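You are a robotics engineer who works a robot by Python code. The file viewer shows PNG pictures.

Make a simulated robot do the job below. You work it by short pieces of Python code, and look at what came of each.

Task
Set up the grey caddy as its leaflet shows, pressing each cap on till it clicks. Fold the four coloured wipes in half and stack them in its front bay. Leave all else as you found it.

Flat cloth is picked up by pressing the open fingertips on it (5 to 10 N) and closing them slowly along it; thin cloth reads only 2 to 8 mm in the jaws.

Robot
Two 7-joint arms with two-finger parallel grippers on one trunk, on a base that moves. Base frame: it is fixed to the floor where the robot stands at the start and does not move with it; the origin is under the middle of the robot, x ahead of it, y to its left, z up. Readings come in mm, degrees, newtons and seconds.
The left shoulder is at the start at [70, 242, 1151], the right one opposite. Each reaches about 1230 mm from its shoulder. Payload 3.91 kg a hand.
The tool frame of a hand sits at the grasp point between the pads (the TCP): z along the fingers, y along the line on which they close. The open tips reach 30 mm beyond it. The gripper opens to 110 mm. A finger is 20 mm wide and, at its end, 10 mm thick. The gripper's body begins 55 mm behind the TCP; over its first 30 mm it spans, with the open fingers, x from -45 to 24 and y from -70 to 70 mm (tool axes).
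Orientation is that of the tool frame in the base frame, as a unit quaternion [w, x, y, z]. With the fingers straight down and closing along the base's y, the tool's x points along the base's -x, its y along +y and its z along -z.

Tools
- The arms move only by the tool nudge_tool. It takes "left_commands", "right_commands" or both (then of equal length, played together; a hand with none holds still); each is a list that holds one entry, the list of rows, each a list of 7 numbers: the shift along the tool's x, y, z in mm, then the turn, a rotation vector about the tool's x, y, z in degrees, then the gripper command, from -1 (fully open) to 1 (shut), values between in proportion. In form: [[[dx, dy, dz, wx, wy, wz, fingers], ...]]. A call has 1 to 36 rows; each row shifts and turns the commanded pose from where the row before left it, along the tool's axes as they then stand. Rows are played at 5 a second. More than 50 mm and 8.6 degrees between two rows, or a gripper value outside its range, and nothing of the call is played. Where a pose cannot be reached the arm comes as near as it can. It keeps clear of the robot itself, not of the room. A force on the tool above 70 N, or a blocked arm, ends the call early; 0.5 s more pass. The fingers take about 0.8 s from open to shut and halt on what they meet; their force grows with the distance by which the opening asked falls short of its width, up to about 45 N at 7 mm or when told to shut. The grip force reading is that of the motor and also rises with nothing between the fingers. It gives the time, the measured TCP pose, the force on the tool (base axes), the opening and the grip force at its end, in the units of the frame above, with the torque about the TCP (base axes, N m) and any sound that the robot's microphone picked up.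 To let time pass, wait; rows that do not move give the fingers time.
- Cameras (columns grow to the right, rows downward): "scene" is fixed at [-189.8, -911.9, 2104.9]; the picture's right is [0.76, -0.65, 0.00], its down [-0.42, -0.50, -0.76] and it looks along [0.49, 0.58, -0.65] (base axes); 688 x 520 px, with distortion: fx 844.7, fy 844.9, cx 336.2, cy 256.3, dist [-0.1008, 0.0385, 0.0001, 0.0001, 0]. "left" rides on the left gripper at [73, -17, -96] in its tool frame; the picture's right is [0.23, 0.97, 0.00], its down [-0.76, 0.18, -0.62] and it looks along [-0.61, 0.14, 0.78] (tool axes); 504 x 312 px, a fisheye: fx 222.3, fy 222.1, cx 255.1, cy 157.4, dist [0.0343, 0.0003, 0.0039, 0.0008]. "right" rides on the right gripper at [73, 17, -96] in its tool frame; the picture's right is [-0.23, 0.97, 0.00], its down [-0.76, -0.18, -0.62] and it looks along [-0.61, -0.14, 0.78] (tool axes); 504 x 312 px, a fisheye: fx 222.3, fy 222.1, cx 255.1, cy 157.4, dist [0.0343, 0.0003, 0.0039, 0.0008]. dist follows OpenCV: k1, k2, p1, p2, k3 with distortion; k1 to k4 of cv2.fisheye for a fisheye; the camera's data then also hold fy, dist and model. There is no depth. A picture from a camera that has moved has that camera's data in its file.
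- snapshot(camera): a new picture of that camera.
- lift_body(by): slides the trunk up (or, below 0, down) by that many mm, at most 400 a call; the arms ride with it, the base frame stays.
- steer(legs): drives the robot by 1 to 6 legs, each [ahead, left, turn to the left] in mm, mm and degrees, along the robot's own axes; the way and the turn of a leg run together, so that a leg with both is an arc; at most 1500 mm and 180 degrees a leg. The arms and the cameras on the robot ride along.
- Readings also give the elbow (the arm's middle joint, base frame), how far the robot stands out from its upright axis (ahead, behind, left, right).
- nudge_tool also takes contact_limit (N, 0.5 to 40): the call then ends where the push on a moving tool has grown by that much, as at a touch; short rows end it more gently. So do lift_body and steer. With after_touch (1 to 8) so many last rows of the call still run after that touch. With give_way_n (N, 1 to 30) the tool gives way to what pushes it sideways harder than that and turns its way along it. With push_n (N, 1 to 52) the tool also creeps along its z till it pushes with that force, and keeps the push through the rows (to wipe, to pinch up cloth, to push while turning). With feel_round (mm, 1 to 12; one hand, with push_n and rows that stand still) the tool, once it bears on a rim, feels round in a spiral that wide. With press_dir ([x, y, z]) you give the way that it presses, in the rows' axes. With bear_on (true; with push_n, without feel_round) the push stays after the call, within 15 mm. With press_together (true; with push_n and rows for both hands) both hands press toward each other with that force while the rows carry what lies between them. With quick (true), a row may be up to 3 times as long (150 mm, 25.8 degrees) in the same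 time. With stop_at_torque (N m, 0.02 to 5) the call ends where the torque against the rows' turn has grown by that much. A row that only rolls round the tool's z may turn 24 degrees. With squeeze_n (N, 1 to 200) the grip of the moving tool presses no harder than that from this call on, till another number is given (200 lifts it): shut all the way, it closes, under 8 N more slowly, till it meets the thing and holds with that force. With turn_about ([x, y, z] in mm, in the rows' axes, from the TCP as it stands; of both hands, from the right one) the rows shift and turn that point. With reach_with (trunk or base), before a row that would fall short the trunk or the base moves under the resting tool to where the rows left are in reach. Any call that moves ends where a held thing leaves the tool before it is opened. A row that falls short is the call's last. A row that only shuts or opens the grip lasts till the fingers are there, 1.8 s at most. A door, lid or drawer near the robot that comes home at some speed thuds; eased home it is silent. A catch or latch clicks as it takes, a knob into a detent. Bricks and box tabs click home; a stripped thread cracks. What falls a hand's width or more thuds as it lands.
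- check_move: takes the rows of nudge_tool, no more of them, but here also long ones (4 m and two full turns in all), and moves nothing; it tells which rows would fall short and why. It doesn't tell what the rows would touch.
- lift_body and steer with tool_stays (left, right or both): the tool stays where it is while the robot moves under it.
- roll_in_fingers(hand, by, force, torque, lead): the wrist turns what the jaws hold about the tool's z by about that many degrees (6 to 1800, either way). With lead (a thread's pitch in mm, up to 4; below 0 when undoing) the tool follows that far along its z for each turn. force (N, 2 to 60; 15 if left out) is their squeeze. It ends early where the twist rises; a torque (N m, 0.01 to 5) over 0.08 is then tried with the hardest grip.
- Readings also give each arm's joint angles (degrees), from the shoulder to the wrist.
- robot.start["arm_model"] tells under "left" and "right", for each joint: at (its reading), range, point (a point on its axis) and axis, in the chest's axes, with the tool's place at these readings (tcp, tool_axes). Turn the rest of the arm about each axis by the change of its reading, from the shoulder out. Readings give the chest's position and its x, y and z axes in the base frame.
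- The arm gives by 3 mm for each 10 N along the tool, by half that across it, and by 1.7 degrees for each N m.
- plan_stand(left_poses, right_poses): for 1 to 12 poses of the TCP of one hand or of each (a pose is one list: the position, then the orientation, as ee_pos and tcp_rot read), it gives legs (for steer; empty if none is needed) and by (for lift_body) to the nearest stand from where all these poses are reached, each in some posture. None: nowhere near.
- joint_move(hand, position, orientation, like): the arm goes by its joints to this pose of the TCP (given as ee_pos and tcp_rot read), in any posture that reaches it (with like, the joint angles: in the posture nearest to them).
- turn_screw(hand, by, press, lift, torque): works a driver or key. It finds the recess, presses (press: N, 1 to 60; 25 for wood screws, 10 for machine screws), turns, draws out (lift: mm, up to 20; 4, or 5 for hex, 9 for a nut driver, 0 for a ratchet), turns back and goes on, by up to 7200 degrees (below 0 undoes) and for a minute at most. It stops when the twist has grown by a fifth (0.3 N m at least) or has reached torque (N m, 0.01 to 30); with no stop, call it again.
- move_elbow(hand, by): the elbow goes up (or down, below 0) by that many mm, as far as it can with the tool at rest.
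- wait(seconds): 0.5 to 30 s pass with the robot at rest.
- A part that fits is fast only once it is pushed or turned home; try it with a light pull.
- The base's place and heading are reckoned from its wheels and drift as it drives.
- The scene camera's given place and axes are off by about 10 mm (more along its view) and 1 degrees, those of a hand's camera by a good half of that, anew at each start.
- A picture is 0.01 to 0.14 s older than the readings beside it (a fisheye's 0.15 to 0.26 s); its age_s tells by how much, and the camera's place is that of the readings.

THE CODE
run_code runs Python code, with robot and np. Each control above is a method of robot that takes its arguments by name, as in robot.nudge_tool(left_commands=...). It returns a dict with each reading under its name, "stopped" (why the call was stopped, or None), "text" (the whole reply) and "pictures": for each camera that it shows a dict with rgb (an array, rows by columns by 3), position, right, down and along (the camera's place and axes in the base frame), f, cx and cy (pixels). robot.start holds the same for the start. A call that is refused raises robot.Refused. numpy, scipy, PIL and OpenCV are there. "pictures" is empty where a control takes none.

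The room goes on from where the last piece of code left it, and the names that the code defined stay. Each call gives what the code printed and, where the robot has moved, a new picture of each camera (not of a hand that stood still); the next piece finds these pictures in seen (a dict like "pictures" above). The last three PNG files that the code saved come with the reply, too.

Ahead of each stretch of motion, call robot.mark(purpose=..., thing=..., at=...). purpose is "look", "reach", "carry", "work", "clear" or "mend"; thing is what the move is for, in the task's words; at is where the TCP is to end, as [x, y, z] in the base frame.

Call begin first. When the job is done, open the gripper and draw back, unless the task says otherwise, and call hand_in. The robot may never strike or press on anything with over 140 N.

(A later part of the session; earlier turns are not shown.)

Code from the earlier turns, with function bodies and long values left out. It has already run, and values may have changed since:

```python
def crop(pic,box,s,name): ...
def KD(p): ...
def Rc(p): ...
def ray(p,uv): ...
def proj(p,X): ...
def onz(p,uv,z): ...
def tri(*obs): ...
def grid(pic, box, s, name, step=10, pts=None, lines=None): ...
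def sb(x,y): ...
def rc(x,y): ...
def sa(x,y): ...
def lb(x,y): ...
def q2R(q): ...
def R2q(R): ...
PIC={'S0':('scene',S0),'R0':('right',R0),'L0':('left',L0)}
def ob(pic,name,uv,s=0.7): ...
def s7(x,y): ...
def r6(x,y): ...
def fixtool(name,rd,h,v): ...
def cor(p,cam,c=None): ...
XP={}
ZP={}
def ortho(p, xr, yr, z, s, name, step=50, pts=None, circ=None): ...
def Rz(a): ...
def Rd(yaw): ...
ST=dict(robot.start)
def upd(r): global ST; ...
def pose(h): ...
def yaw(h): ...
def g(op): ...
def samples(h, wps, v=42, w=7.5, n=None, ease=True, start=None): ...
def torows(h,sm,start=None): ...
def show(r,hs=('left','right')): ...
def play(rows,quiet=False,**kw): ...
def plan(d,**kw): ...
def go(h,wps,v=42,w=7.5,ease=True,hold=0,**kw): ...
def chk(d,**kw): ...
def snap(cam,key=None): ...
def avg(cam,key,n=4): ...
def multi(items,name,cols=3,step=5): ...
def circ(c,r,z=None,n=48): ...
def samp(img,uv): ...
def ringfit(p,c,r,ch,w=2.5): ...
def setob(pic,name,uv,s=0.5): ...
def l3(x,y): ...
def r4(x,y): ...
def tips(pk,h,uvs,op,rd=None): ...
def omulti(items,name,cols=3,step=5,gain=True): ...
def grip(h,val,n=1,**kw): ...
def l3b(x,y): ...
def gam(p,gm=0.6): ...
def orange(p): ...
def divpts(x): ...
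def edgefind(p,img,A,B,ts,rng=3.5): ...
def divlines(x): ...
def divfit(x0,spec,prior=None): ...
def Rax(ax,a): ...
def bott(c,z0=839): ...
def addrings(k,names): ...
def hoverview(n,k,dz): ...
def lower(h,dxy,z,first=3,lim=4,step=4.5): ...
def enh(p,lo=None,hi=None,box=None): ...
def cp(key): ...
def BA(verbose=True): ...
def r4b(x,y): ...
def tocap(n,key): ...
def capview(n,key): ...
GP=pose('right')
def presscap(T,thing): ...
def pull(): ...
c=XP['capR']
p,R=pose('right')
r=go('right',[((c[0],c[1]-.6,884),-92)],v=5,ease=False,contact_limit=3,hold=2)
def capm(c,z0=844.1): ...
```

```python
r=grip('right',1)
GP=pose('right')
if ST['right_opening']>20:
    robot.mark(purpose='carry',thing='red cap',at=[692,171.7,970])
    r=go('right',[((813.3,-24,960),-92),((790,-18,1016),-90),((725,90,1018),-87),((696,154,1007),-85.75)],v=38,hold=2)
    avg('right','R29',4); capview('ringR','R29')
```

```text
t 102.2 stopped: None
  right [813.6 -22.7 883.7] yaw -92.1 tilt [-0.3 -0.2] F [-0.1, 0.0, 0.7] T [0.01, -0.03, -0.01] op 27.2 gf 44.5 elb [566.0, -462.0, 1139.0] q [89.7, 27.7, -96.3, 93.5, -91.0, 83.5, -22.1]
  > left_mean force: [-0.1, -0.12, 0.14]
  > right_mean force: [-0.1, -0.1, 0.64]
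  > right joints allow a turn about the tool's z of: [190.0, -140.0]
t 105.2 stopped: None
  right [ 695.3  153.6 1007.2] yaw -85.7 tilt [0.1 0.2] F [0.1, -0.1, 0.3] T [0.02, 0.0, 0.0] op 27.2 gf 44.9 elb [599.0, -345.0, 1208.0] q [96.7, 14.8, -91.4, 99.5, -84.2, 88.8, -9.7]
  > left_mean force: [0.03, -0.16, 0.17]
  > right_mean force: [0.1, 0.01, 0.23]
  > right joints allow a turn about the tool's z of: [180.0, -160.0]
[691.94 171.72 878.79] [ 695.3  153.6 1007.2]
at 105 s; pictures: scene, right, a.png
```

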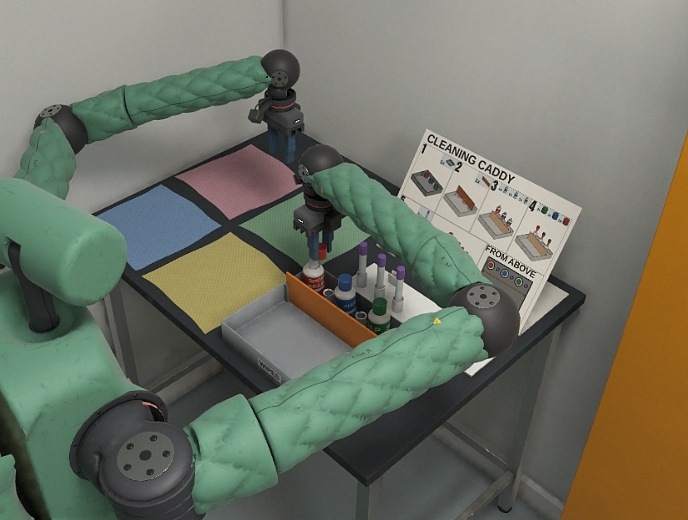

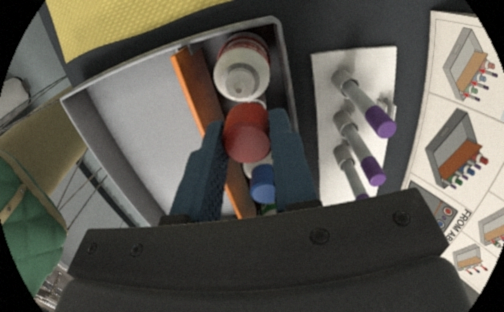

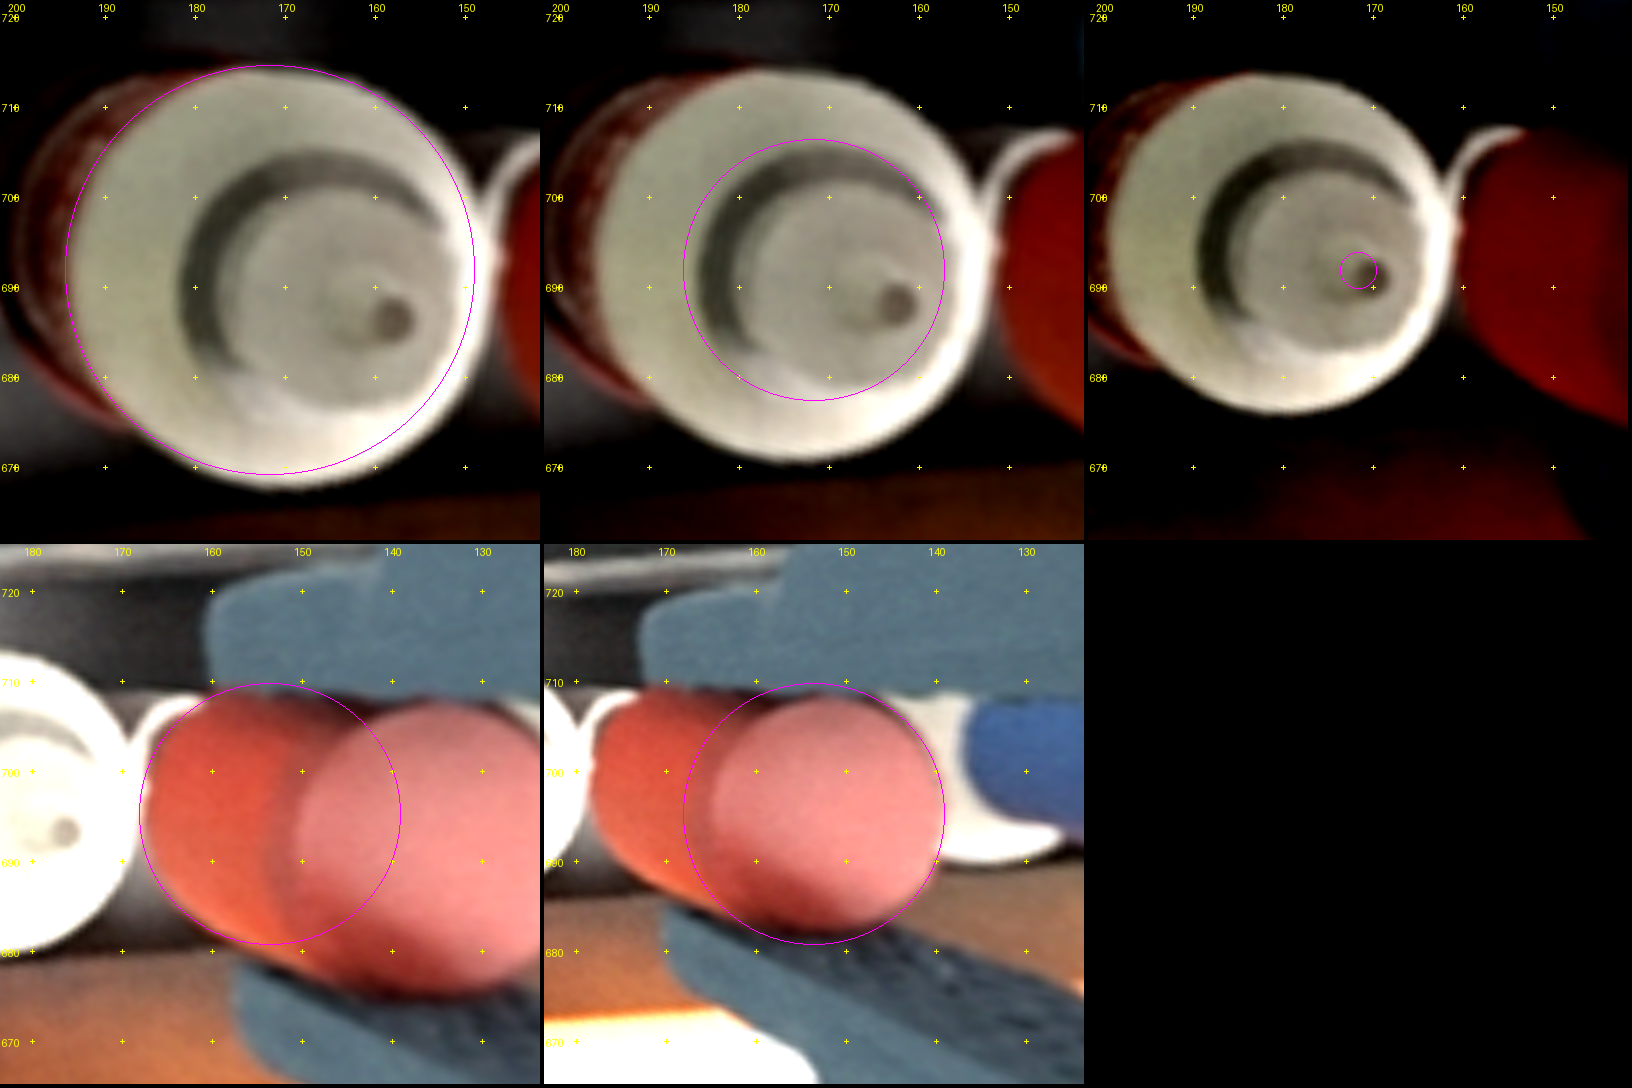

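```python
r=presscap((691.2,171.0),'red cap')
if 'snap' in r['text']: r=pull()
avg('right','R30',4)
def penm(c,top=None):
    z=ZP['pentop']; return [circ(c,7.6,z),circ(c,7.6,z-27),circ(c,6.8,ZP['board']+32),circ(c,10.5,ZP['board']+32),circ(c,10.5,ZP['board'])]
Ls=sum([penm(XP[n]) for n in('penA','penB','penC')],[])
multi([(cp('R27'),(388,75),75,6,None,Ls),(cp('R30'),(385,100),75,6,None,Ls)],'a.png',2,20)
grid(cp('R28'),(30,20,260,312),4,'b.png',20,lines=penm(XP['penC']))
```

```text
t 106.2 stopped: None
  right [690.7 171.1 991.6] yaw -85.7 tilt [-0.   0.2] F [-0.3, -0.3, 0.2] T [0.04, -0.06, -0.01] op 27.2 gf 45.5 elb [603.0, -329.0, 1200.0] q [95.8, 13.1, -92.0, 98.8, -85.1, 88.0, -8.7]
  > right joints allow a turn about the tool's z of: [180.0, -160.0]
t 109.7 stopped: stopped in row 14 (right hand): the force on the tool changed by as much as was asked; the commanded pose now lies on the row's line, as far along as the tool got
  right [691.5 171.7 972.5] yaw -85.7 tilt [ 0.  -0.2] F [-0.7, 0.7, 2.0] T [0.12, 0.12, -0.01] op 27.2 gf 45.1 elb [604.0, -326.0, 1192.0] q [95.2, 12.8, -93.3, 98.6, -85.9, 87.1, -8.8]
  > right joints allow a turn about the tool's z of: [180.0, -160.0]
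  > heard: snap
  > stopped in row 14 (right hand): the force on the tool changed by as much as was asked; the commanded pose now lies on the row's line, as far along as the tool got
t 111.2 stopped: None
  right [691.2 171.  976.3] yaw -85.7 tilt [ 0.1 -0.2] F [-0.7, 0.3, -0.6] T [0.05, 0.08, 0.0] op 27.2 gf 44.8 elb [603.0, -327.0, 1195.0] q [95.4, 12.9, -93.1, 98.7, -85.8, 87.3, -8.7]
  > left_mean force: [-0.04, -0.04, 0.1]
  > right_mean force: [-0.66, 0.34, -0.68]
  > right joints allow a turn about the tool's z of: [180.0, -160.0]
at 111 s; pictures: scene, right, a.png, b.png
```

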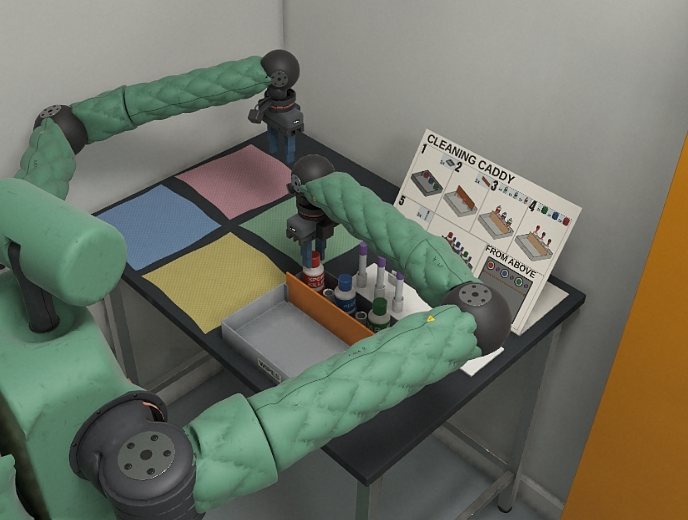

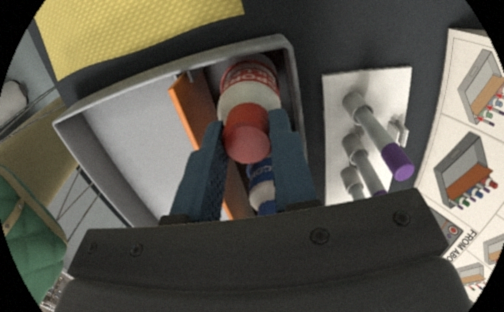

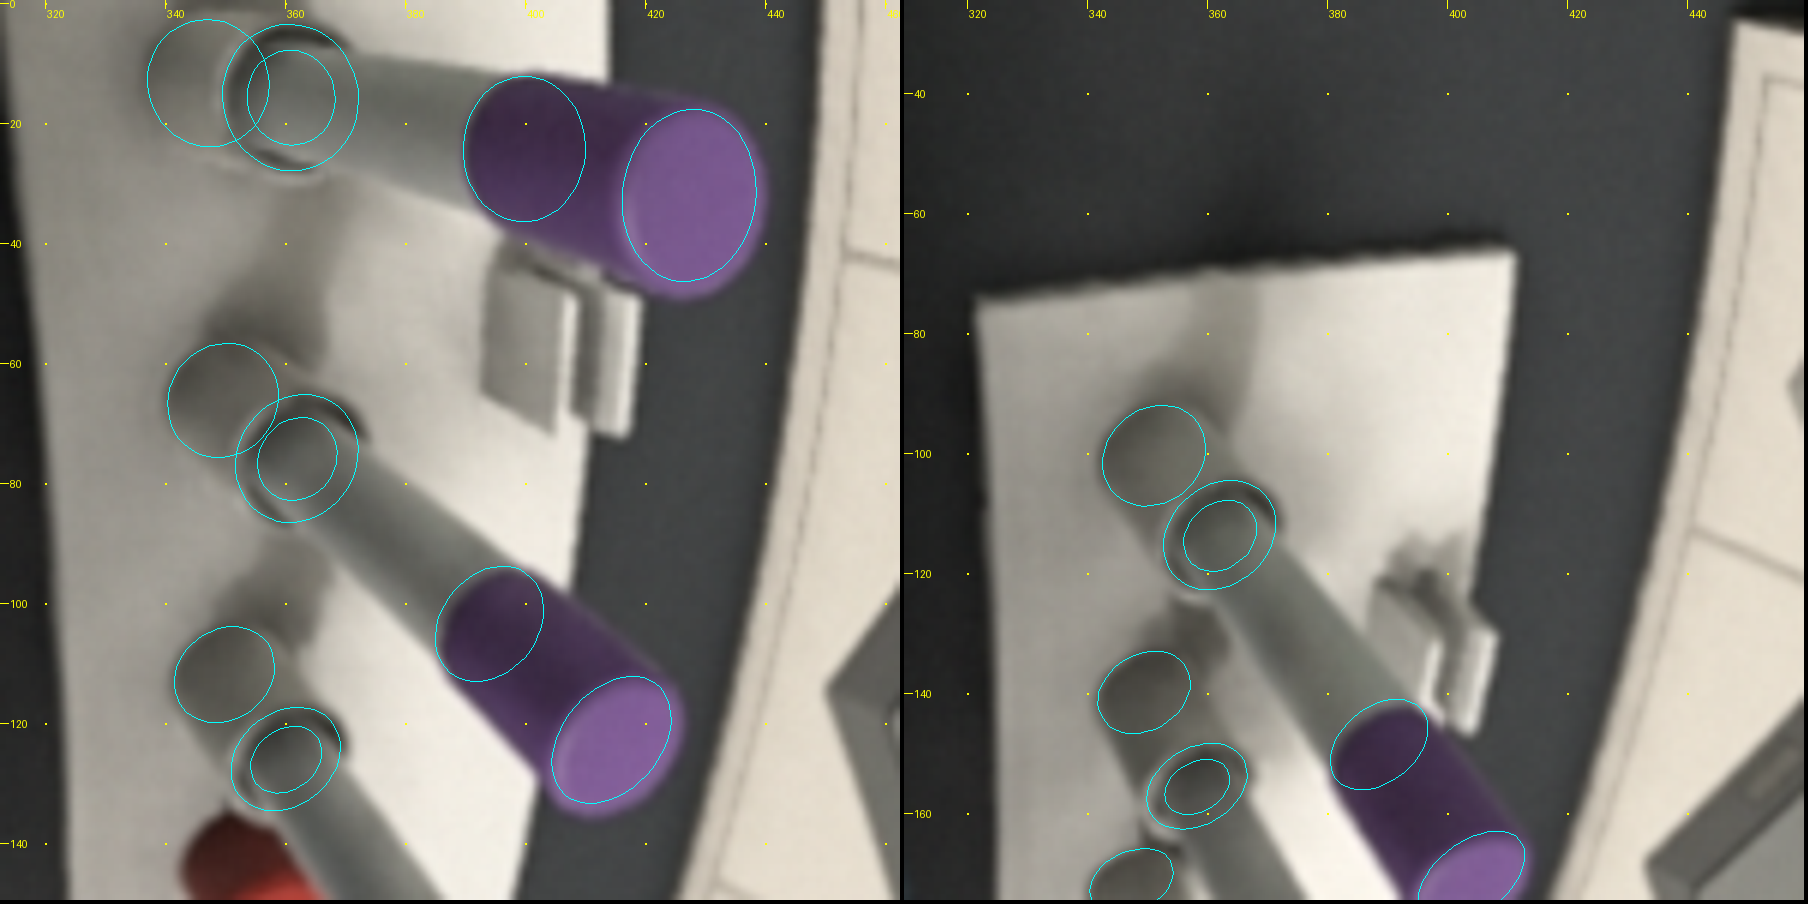

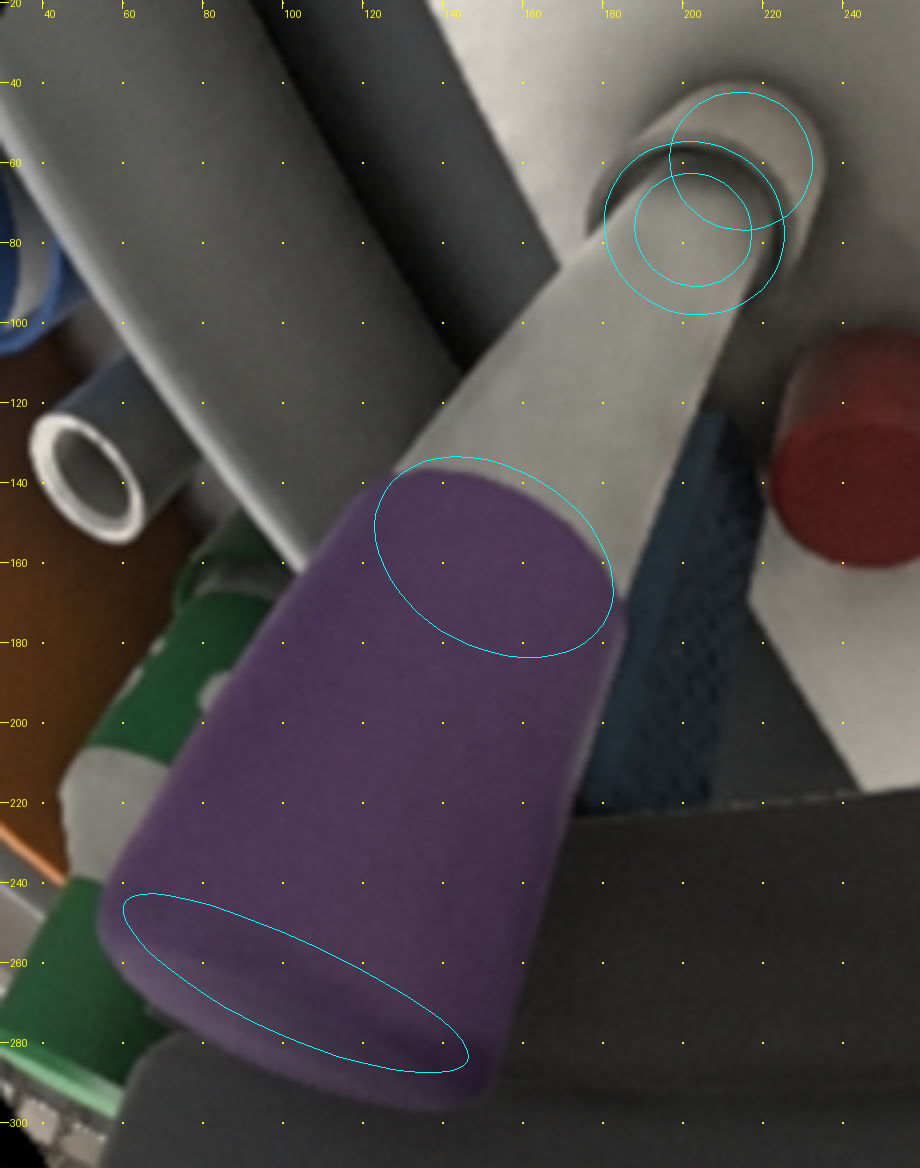

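```python
r=play({'right':[[0,0,3.6,0,0,0,1],[0,0,0,0,0,0,g(40)]]})
PEN={'A':np.array([799.8,131.2]),'B':np.array([802.7,76.3]),'C':np.array([805.8,21.4])}
def penm(c): 
    z=963.5; return [circ(c,8.3,z),circ(c,8.3,z-27),circ(c,8,ZP['board']+33),circ(c,11.5,ZP['board']+33)]
def topen(n,key):
    c=PEN[n]; p,R=pose('right'); robot.mark(purpose='reach',thing='pen',at=[float(c[0]),float(c[1]),967])
    a=np.array([c[0],c[1],0.]); b=p*[1,1,0]; d=(a-b)/np.linalg.norm(a-b)
    r=go('right',[(p+[0,0,24],-85.75),(b+d*18+[0,0,1010],-85.75),(a-d*16+[0,0,1012],-85.75,g(34)),(a+[0,0,994],-85.75),(a+[0,0,967],-85.75)],v=26,hold=2)
    avg('right',key,3); grid(cp(key),(170,30,330,200),6,'a.png',20,lines=penm(c))
topen('A','R31')
```

```text
t 111.9 stopped: None
  right [691.5 170.7 973.4] yaw -85.7 tilt [ 0.  -0.2] F [0.1, 0.1, 0.5] T [0.0, 0.0, 0.0] op 40.2 gf 0.0 elb [603.0, -327.0, 1193.0] q [95.2, 12.9, -93.2, 98.7, -85.9, 87.2, -8.8]
  > right joints allow a turn about the tool's z of: [180.0, -160.0]
t 114.4 stopped: None
  right [799.7 131.3 967. ] yaw -85.5 tilt [-0.1 -0.3] F [-0.1, -0.1, 0.3] T [0.01, -0.02, 0.0] op 34.2 gf 0.1 elb [603.0, -337.0, 1181.0] q [93.9, 13.9, -93.1, 86.6, -86.5, 88.0, -21.8]
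  > left_mean force: [-0.07, -0.01, 0.16]
  > right_mean force: [0.19, -0.09, 0.29]
  > right joints allow a turn about the tool's z of: [190.0, -150.0]
at 114 s; pictures: scene, right, a.png
```

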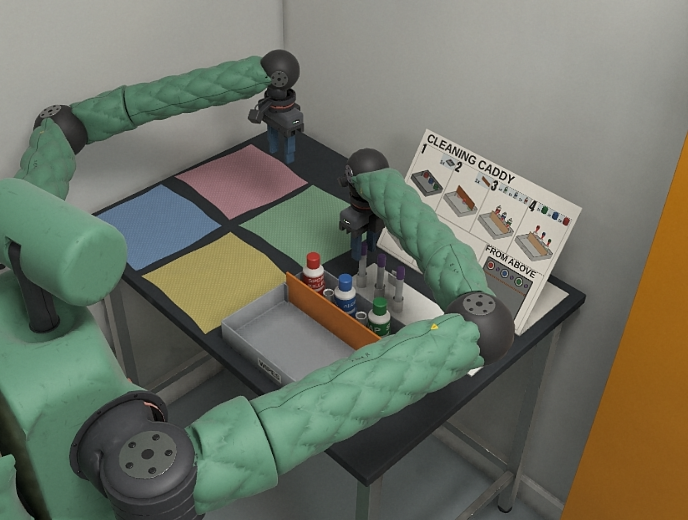

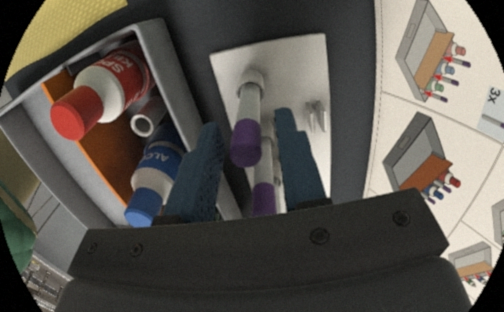

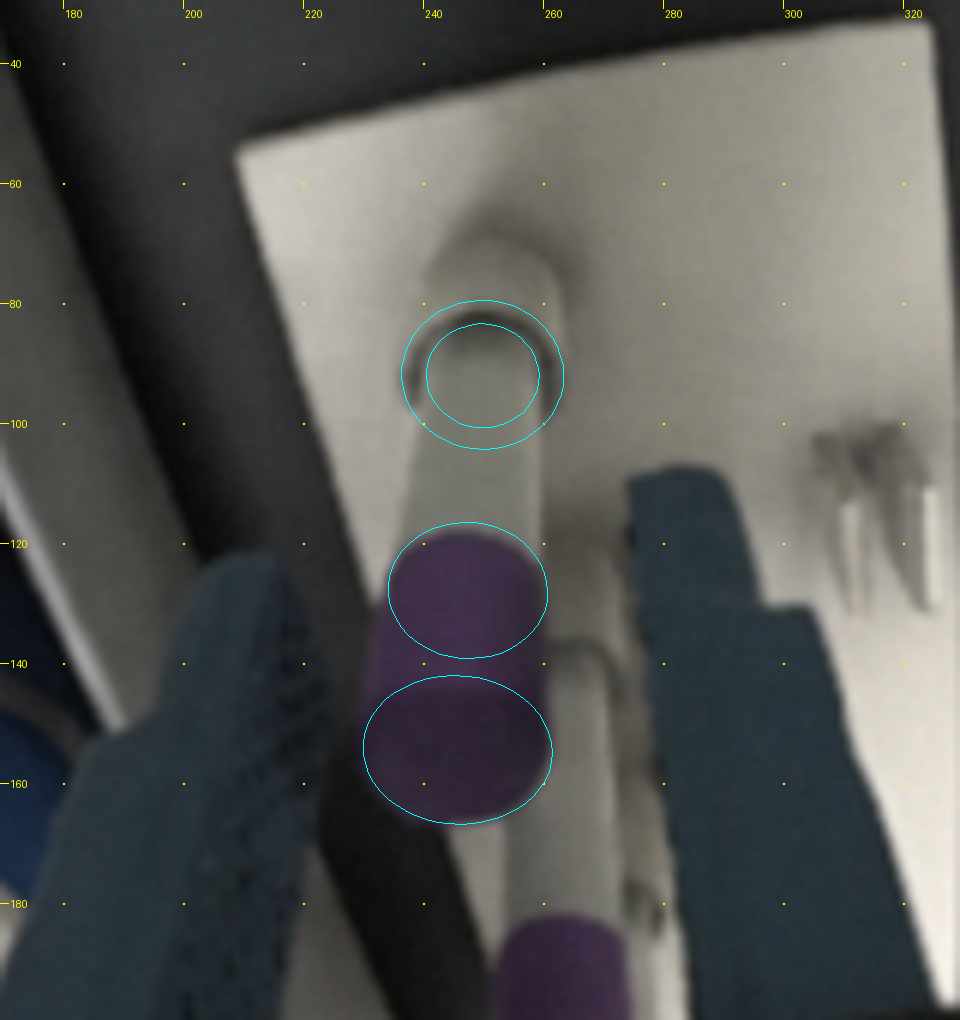

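```python
def penview(n,key):
    p=cp(key); t=pose('right')[0]; zc=t[2]-(GP[0][2]-ZP['board']); c=XP['tube'+n]
    omulti([(gam(p),(c[0],c[1],ZP['tubetop']),20,15,[(*c[:2],9.3),(*c[:2],12)]),(gam(p),(t[0],t[1],zc),20,15,[(*t[:2],8)])],'a.png',2,5); print(c,t)
def carrypen(n,key,mid=None):
    global GP
    r=grip('right',1,squeeze_n=30); GP=pose('right'); c=XP['tube'+n]; p=GP[0]
    if ST['right_opening']<10: return
    robot.mark(purpose='carry',thing='pen',at=[float(c[0]),float(c[1]),966])
    b=p*[1,1,0]; a=c*[1,1,0]; m=(a+b)/2 if mid is None else np.array([*mid,0.]); dz=p[2]-967
    r=go('right',[(b+[0,0,1008+dz],-85.75),(b+(m-b)*.3+[0,0,1032+dz],-85.75),(m+[0,0,1036+dz],-85.75),(a+[0,0,1020+dz],-85.75)],v=24,hold=2)
    avg('right',key,4); penview(n,key)
carrypen('A','R32')
```

```text
t 115.9 stopped: None
  right [799.6 131.5 966.8] yaw -85.5 tilt [-0.1 -0.1] F [0.4, 0.2, 0.2] T [-0.02, 0.05, 0.01] op 16.2 gf 25.9 elb [603.0, -337.0, 1181.0] q [93.9, 14.0, -93.1, 86.7, -86.6, 87.8, -21.8]
  > left_mean force: [-0.06, 0.03, 0.16]
  > right_mean force: [0.06, 0.07, 0.43]
  > right joints allow a turn about the tool's z of: [190.0, -150.0]
t 118.3 stopped: None
  right [ 694.8  124.1 1019.9] yaw -86.1 tilt [ 0.  -0.2] F [0.2, -0.2, 0.6] T [0.03, 0.02, -0.01] op 16.2 gf 26.1 elb [592.0, -372.0, 1214.0] q [97.4, 17.7, -90.9, 101.6, -83.4, 89.8, -10.0]
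  > left_mean force: [-0.11, 0.07, 0.09]
  > right_mean force: [0.07, -0.09, 0.22]
  > right joints allow a turn about the tool's z of: [220.0, -160.0]
[695.   123.32 887.42] [ 694.8  124.1 1019.9]
at 118 s; pictures: scene, right, a.png
```

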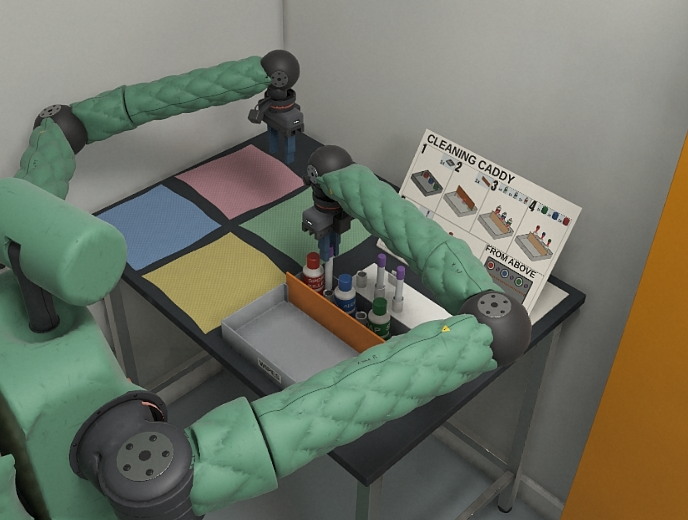

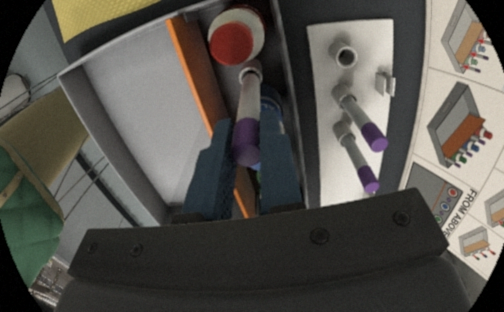

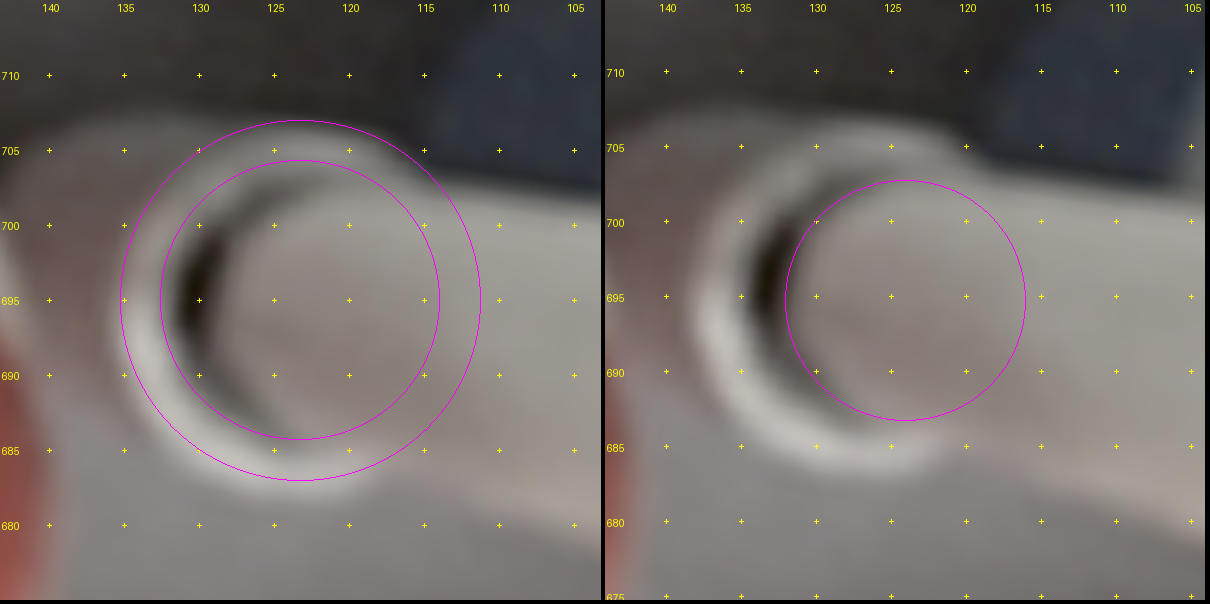

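```python
def lowerpen(dxy):
    z=GP[0][2]+1.5
    return lower('right',dxy,z,first=4,lim=3,step=5)
r=lowerpen((0,-0.2))
```

```text
t 121.4 stopped: None
  right [695.1 123.4 967.9] yaw -86.1 tilt [-0.1 -0.2] F [0.3, -0.1, 0.3] T [0.02, 0.03, -0.01] op 16.2 gf 26.4 elb [595.0, -372.0, 1186.0] q [94.4, 17.8, -93.0, 102.0, -86.8, 87.4, -9.8]
  > right joints allow a turn about the tool's z of: [180.0, -160.0]
at 121 s; pictures: scene, right
```

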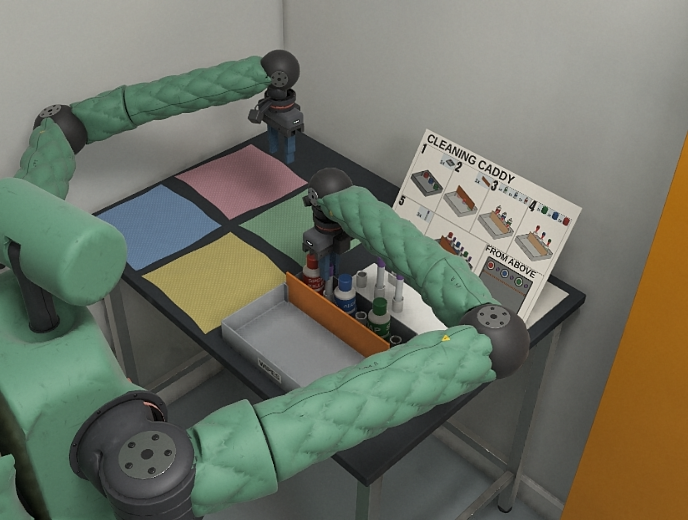

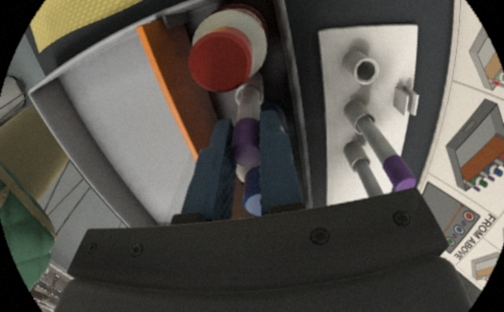

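```python
r=play({'right':[[0,0,2,0,0,0,1],[0,0,0,0,0,0,g(32)]]})
topen('B','R33')
```

```text
t 122.1 stopped: None
  right [694.6 123.6 966.8] yaw -86.1 tilt [-0.1 -0.2] F [0.3, -0.2, 0.4] T [0.03, 0.03, -0.01] op 32.2 gf 0.1 elb [595.0, -372.0, 1185.0] q [94.3, 17.7, -93.1, 102.1, -86.8, 87.4, -9.7]
  > right joints allow a turn about the tool's z of: [180.0, -160.0]
t 124.5 stopped: None
  right [802.9  76.8 966.9] yaw -85.5 tilt [0.2 0.1] F [0.0, 0.0, 0.4] T [-0.01, -0.01, 0.0] op 32.2 gf 0.1 elb [591.0, -386.0, 1180.0] q [93.9, 19.3, -93.1, 90.3, -87.0, 87.6, -23.5]
  > left_mean force: [-0.01, 0.13, 0.07]
  > right_mean force: [-0.06, 0.0, 0.33]
  > right joints allow a turn about the tool's z of: [200.0, -140.0]
at 125 s; pictures: scene, right, a.png
```

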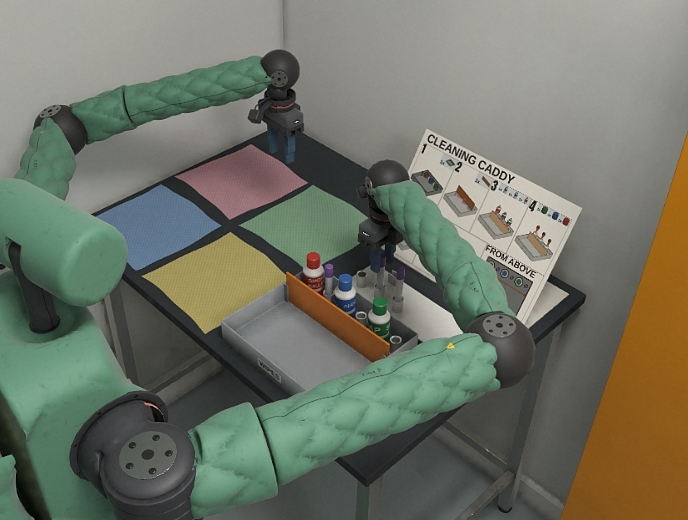

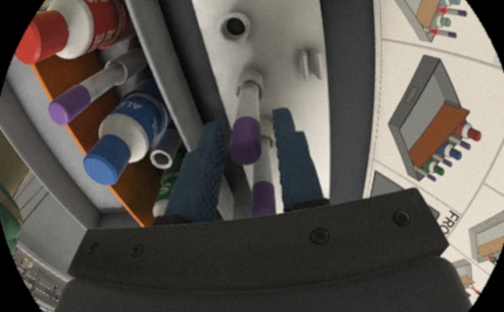

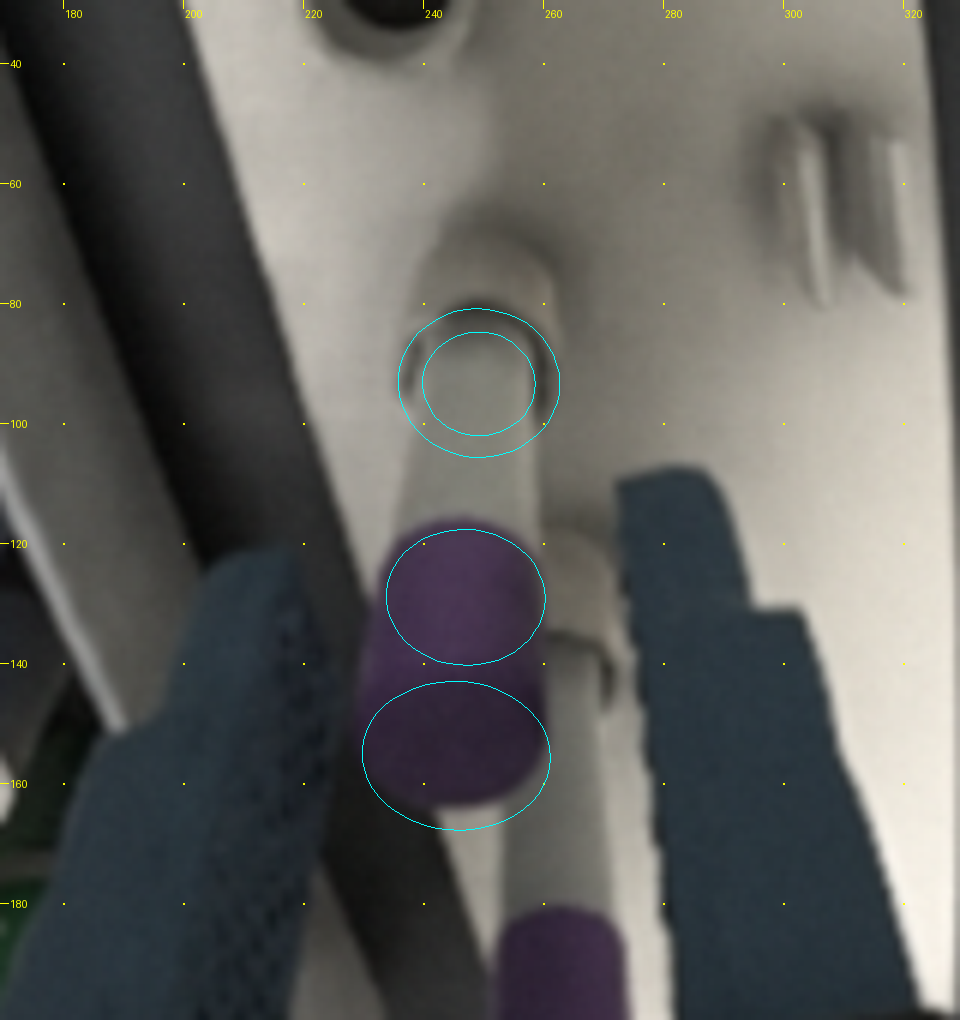

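```python
carrypen('B','R34',mid=(752,42))
```

```text
t 126.2 stopped: None
  right [803.2  76.5 966.9] yaw -85.5 tilt [0.2 0. ] F [0.1, -0.4, 0.2] T [0.05, 0.0, 0.0] op 16.5 gf 27.2 elb [591.0, -387.0, 1180.0] q [93.9, 19.3, -93.1, 90.3, -87.0, 87.7, -23.5]
  > left_mean force: [0.0, 0.13, 0.07]
  > right_mean force: [0.14, -0.15, 0.43]
  > right joints allow a turn about the tool's z of: [200.0, -140.0]
t 128.4 stopped: None
  right [ 701.7   25.1 1019.8] yaw -85.5 tilt [0.2 0. ] F [0.2, 0.0, 0.1] T [0.01, 0.01, 0.0] op 16.5 gf 26.5 elb [562.0, -462.0, 1209.0] q [97.3, 27.8, -90.9, 107.3, -83.7, 90.2, -14.9]
  > left_mean force: [0.09, 0.16, 0.12]
  > right_mean force: [-0.07, -0.19, 0.22]
  > right joints allow a turn about the tool's z of: [190.0, -150.0]
[702.1   25.44 887.33] [ 701.7   25.1 1019.8]
at 128 s; pictures: scene, right, a.png
```

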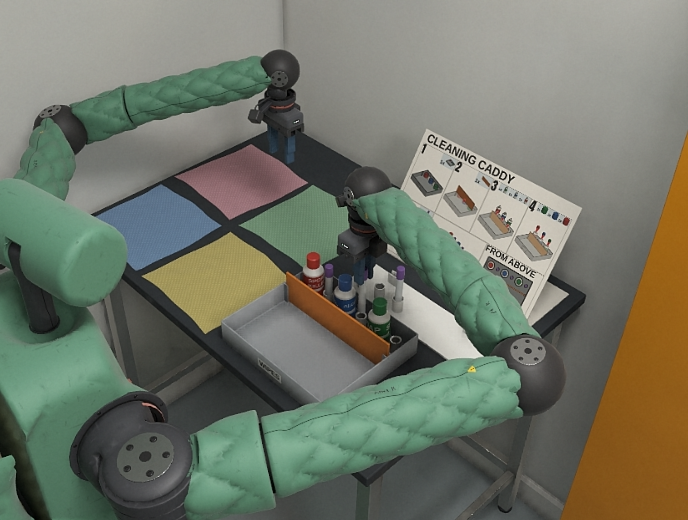

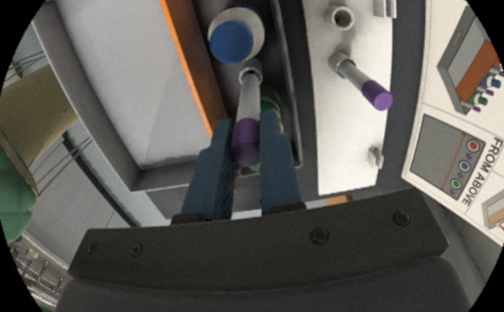

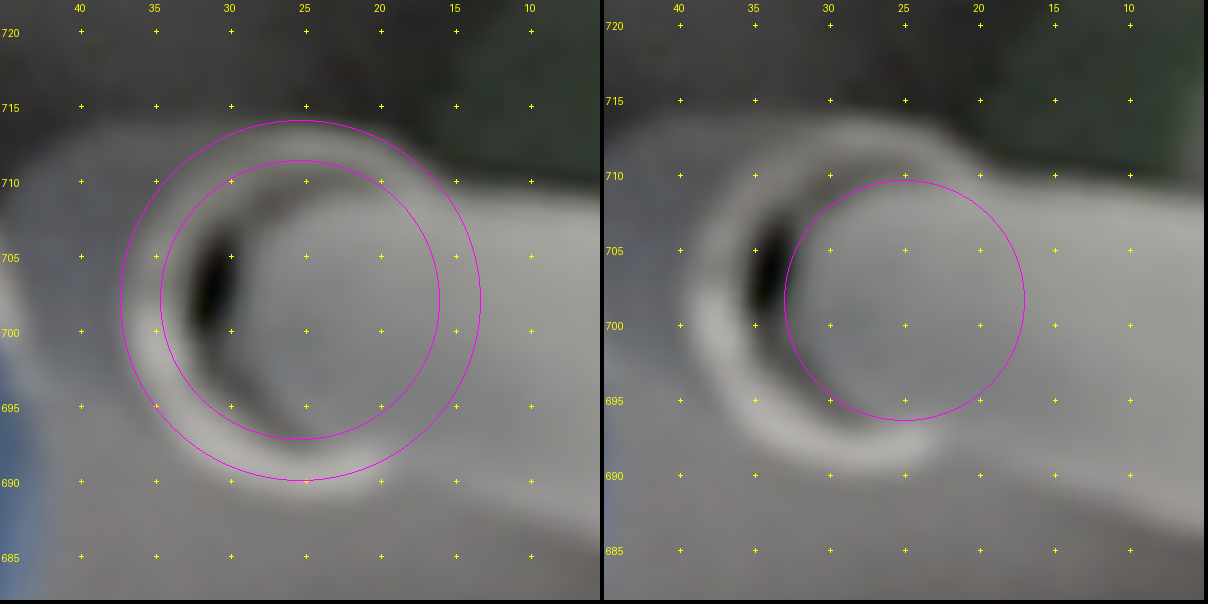

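```python
r=lower('right',(0,0),GP[0][2]+0.2,first=4,lim=3,step=5)
if not r['stopped']:
    r=play({'right':[[0,0,.8,0,0,0,g(32)]]})
    topen('C','R35')
```

```text
t 131.4 stopped: None
  right [701.9  25.8 966.8] yaw -85.5 tilt [0.2 0. ] F [0.4, -0.1, 0.1] T [0.02, 0.04, -0.01] op 16.5 gf 26.2 elb [564.0, -462.0, 1184.0] q [94.7, 27.7, -93.5, 107.7, -87.1, 87.2, -14.6]
  > right joints allow a turn about the tool's z of: [190.0, -150.0]
t 131.9 stopped: None
  right [701.7  25.2 966.2] yaw -85.5 tilt [0. 0.] F [0.2, -0.2, 0.3] T [0.03, 0.01, -0.01] op 32.5 gf 0.0 elb [564.0, -462.0, 1184.0] q [94.6, 27.8, -93.5, 107.7, -87.1, 87.3, -14.6]
  > right joints allow a turn about the tool's z of: [190.0, -150.0]
t 134.4 stopped: None
  right [806.   21.  966.5] yaw -86.1 tilt [0.1 0.1] F [0.2, -0.1, 0.5] T [0.03, 0.02, -0.02] op 32.5 gf 0.0 elb [576.0, -434.0, 1179.0] q [93.9, 24.5, -93.2, 93.2, -87.1, 87.7, -25.4]
  > left_mean force: [0.15, 0.05, 0.11]
  > right_mean force: [0.13, 0.03, 0.34]
  > right joints allow a turn about the tool's z of: [200.0, -140.0]
at 134 s; pictures: scene, right, a.png
```

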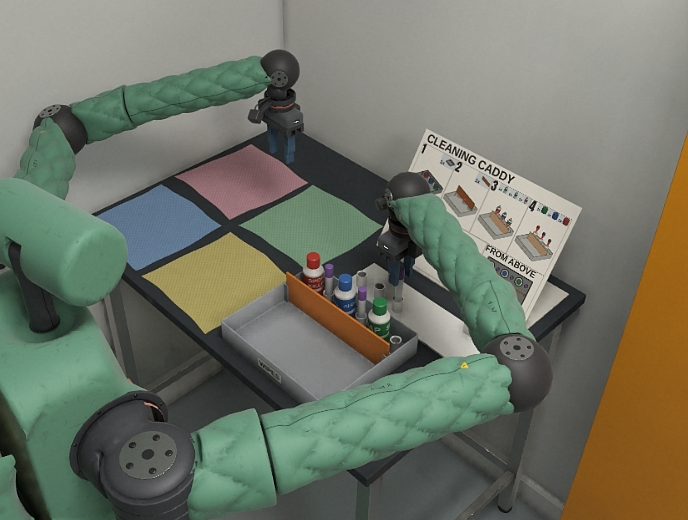

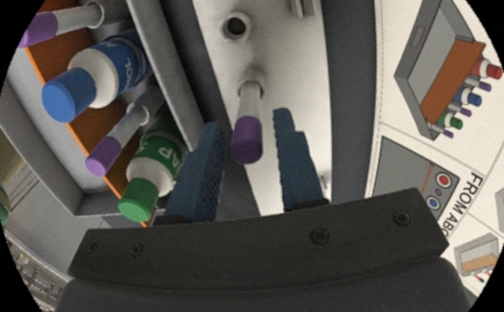

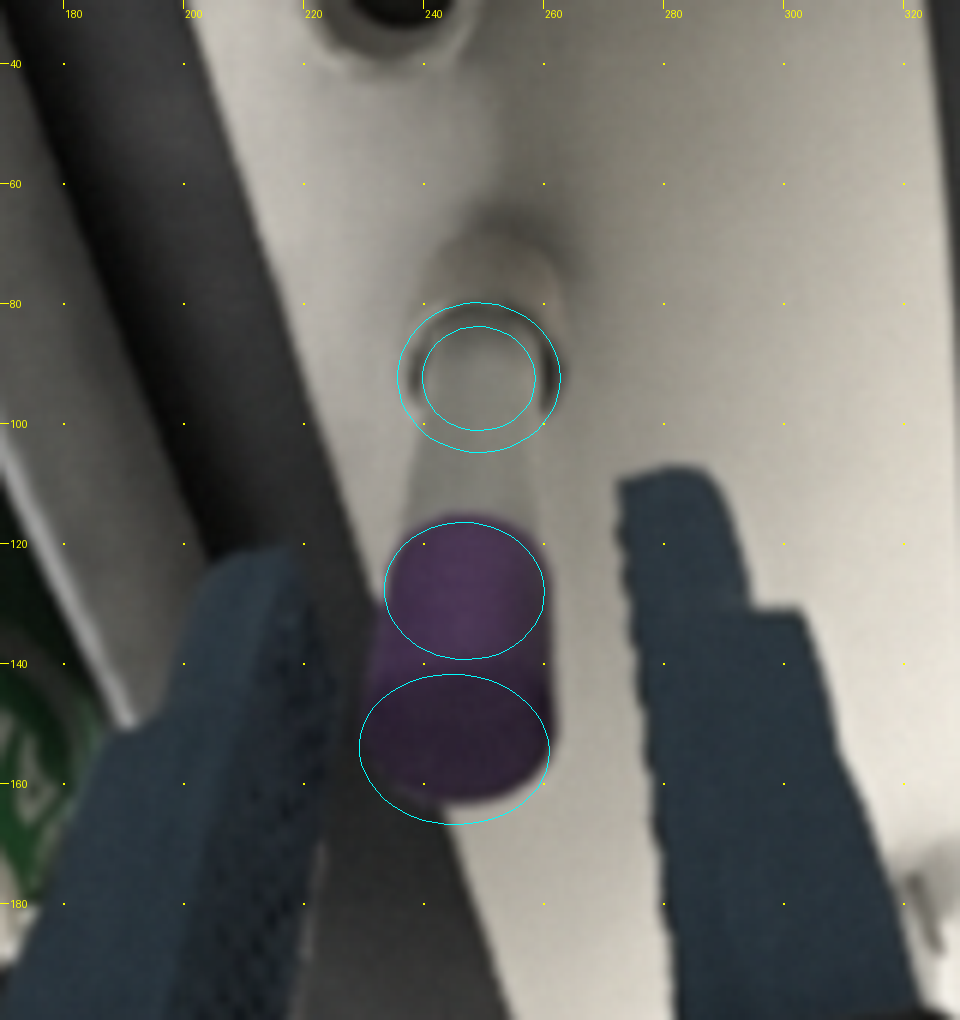

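```python
carrypen('C','R36',mid=(762,-52))
```

```text
t 135.6 stopped: None
  right [806.   20.9 967.1] yaw -86.0 tilt [-0.   0.2] F [0.6, 0.6, 1.2] T [0.09, -0.02, -0.01] op 16.2 gf 26.6 elb [576.0, -433.0, 1179.0] q [93.9, 24.5, -93.2, 93.2, -87.0, 87.8, -25.5]
  > left_mean force: [0.11, 0.07, 0.12]
  > right_mean force: [0.3, 0.07, 0.63]
  > right joints allow a turn about the tool's z of: [200.0, -140.0]
t 138.0 stopped: None
  right [ 709.1  -72.4 1019.6] yaw -85.5 tilt [0. 0.] F [0.1, 0.0, 0.4] T [0.01, 0.01, -0.01] op 16.2 gf 26.4 elb [518.0, -542.0, 1207.0] q [97.9, 37.4, -91.8, 110.8, -83.6, 90.4, -21.2]
  > left_mean force: [0.07, 0.14, 0.18]
  > right_mean force: [-0.12, 0.37, 0.12]
  > right joints allow a turn about the tool's z of: [190.0, -150.0]
[709.18 -72.46 887.21] [ 709.1  -72.4 1019.6]
at 138 s; pictures: scene, right, a.png
```

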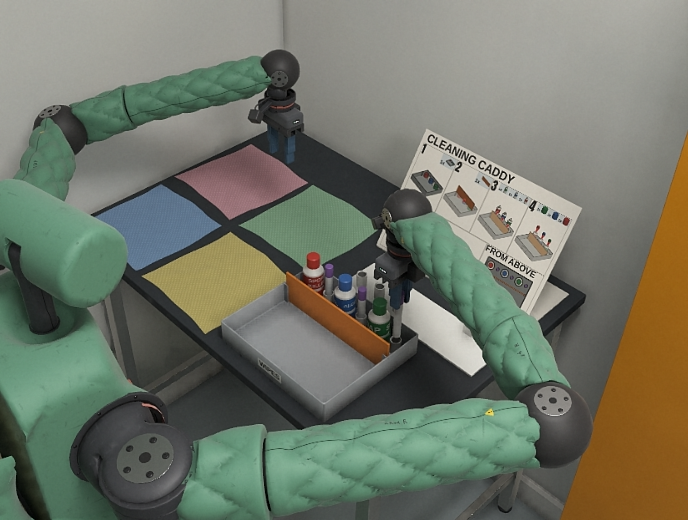

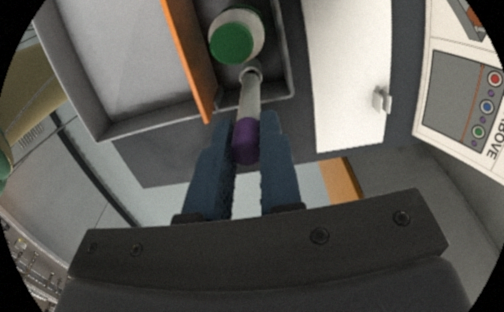

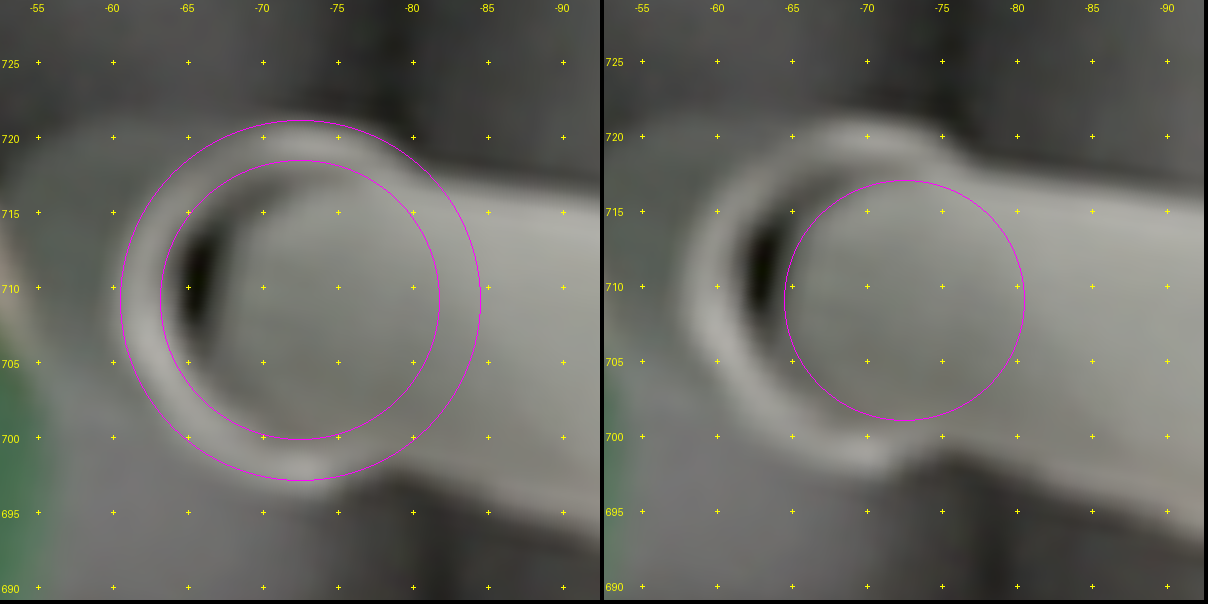

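```python
r=lower('right',(-0.2,0),GP[0][2]+0.0,first=4,lim=3,step=5)
if not r['stopped']:
    r=play({'right':[[0,0,.8,0,0,0,g(32)]]})
avg('scene','S37',4); avg('left','L37',4)
AM=robot.start['arm_model']
def fk(h,q):
    m=AM[h]; T=np.eye(4); pts=[]
    for i in range(7):
        pts.append((T@np.r_[m['point'][i],1])[:3])
        Ri=Rax(m['axis'][i],q[i]-m['at'][i]); Ti=np.eye(4); Ti[:3,:3]=Ri; Ti[:3,3]=np.array(m['point'][i])-Ri@m['point'][i]; T=T@Ti
    return (T@np.r_[m['tcp'],1])[:3],T[:3,:3]@np.array(m['tool_axes']).T,np.array(pts)
for h in('left','right'):
    C=np.array(ST['chest axes']).T; c0=np.array(ST['chest position']); p,R,pts=fk(h,ST[h+'_joint angles']); print(c0+C@p,ST[h+'_ee_pos'],c0+C@pts[3],ST[h+'_elbow'],np.linalg.norm(pts[3]-pts[1]),np.linalg.norm(pts[5]-pts[3]))
ortho(cp('S37'),(380,1050),(180,850),840,2,'a.png')
a=PIC['S0'][1]['rgb'].astype(float)
print('room corner', onz(cp('S0'),[(284.5,60),(284.5,110)],900), 'L24 corner',[onz(cp('L24'),l3(1109,633),839)])
```

```text
t 141.3 stopped: None
  right [709.  -72.2 967.9] yaw -85.5 tilt [0.2 0. ] F [0.1, 0.1, 0.2] T [-0.01, 0.01, -0.03] op 16.2 gf 27.1 elb [520.0, -542.0, 1180.0] q [94.5, 37.5, -93.4, 111.2, -87.4, 87.9, -20.9]
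  > right joints allow a turn about the tool's z of: [190.0, -150.0]
t 141.9 stopped: None
  right [709.3 -72.7 967. ] yaw -85.5 tilt [ 0.  -0.2] F [0.1, 0.2, 0.4] T [-0.03, 0.01, -0.02] op 32.2 gf 0.1 elb [520.0, -542.0, 1179.0] q [94.5, 37.5, -93.4, 111.1, -87.5, 87.9, -20.9]
  > right joints allow a turn about the tool's z of: [190.0, -150.0]
[ 789.81  418.76 1081.81] [799.4, 420.2, 1073.9] [ 384.14  685.94 1145.75] [383.0, 685.0, 1147.0] 542.0682001821931 500.56114773694645
[700.88 -73.68 974.57] [709.3, -72.7, 967.0] [ 521.27 -541.26 1179.65] [520.0, -542.0, 1179.0] 542.0122373514945 500.54812352552943
room corner [[1274.88 1029.27  900.  ]
 [1084.35  781.58  900.  ]] L24 corner [array([1100.76,  811.3 ,  839.  ])]
at 142 s; pictures: scene, right, a.png
```

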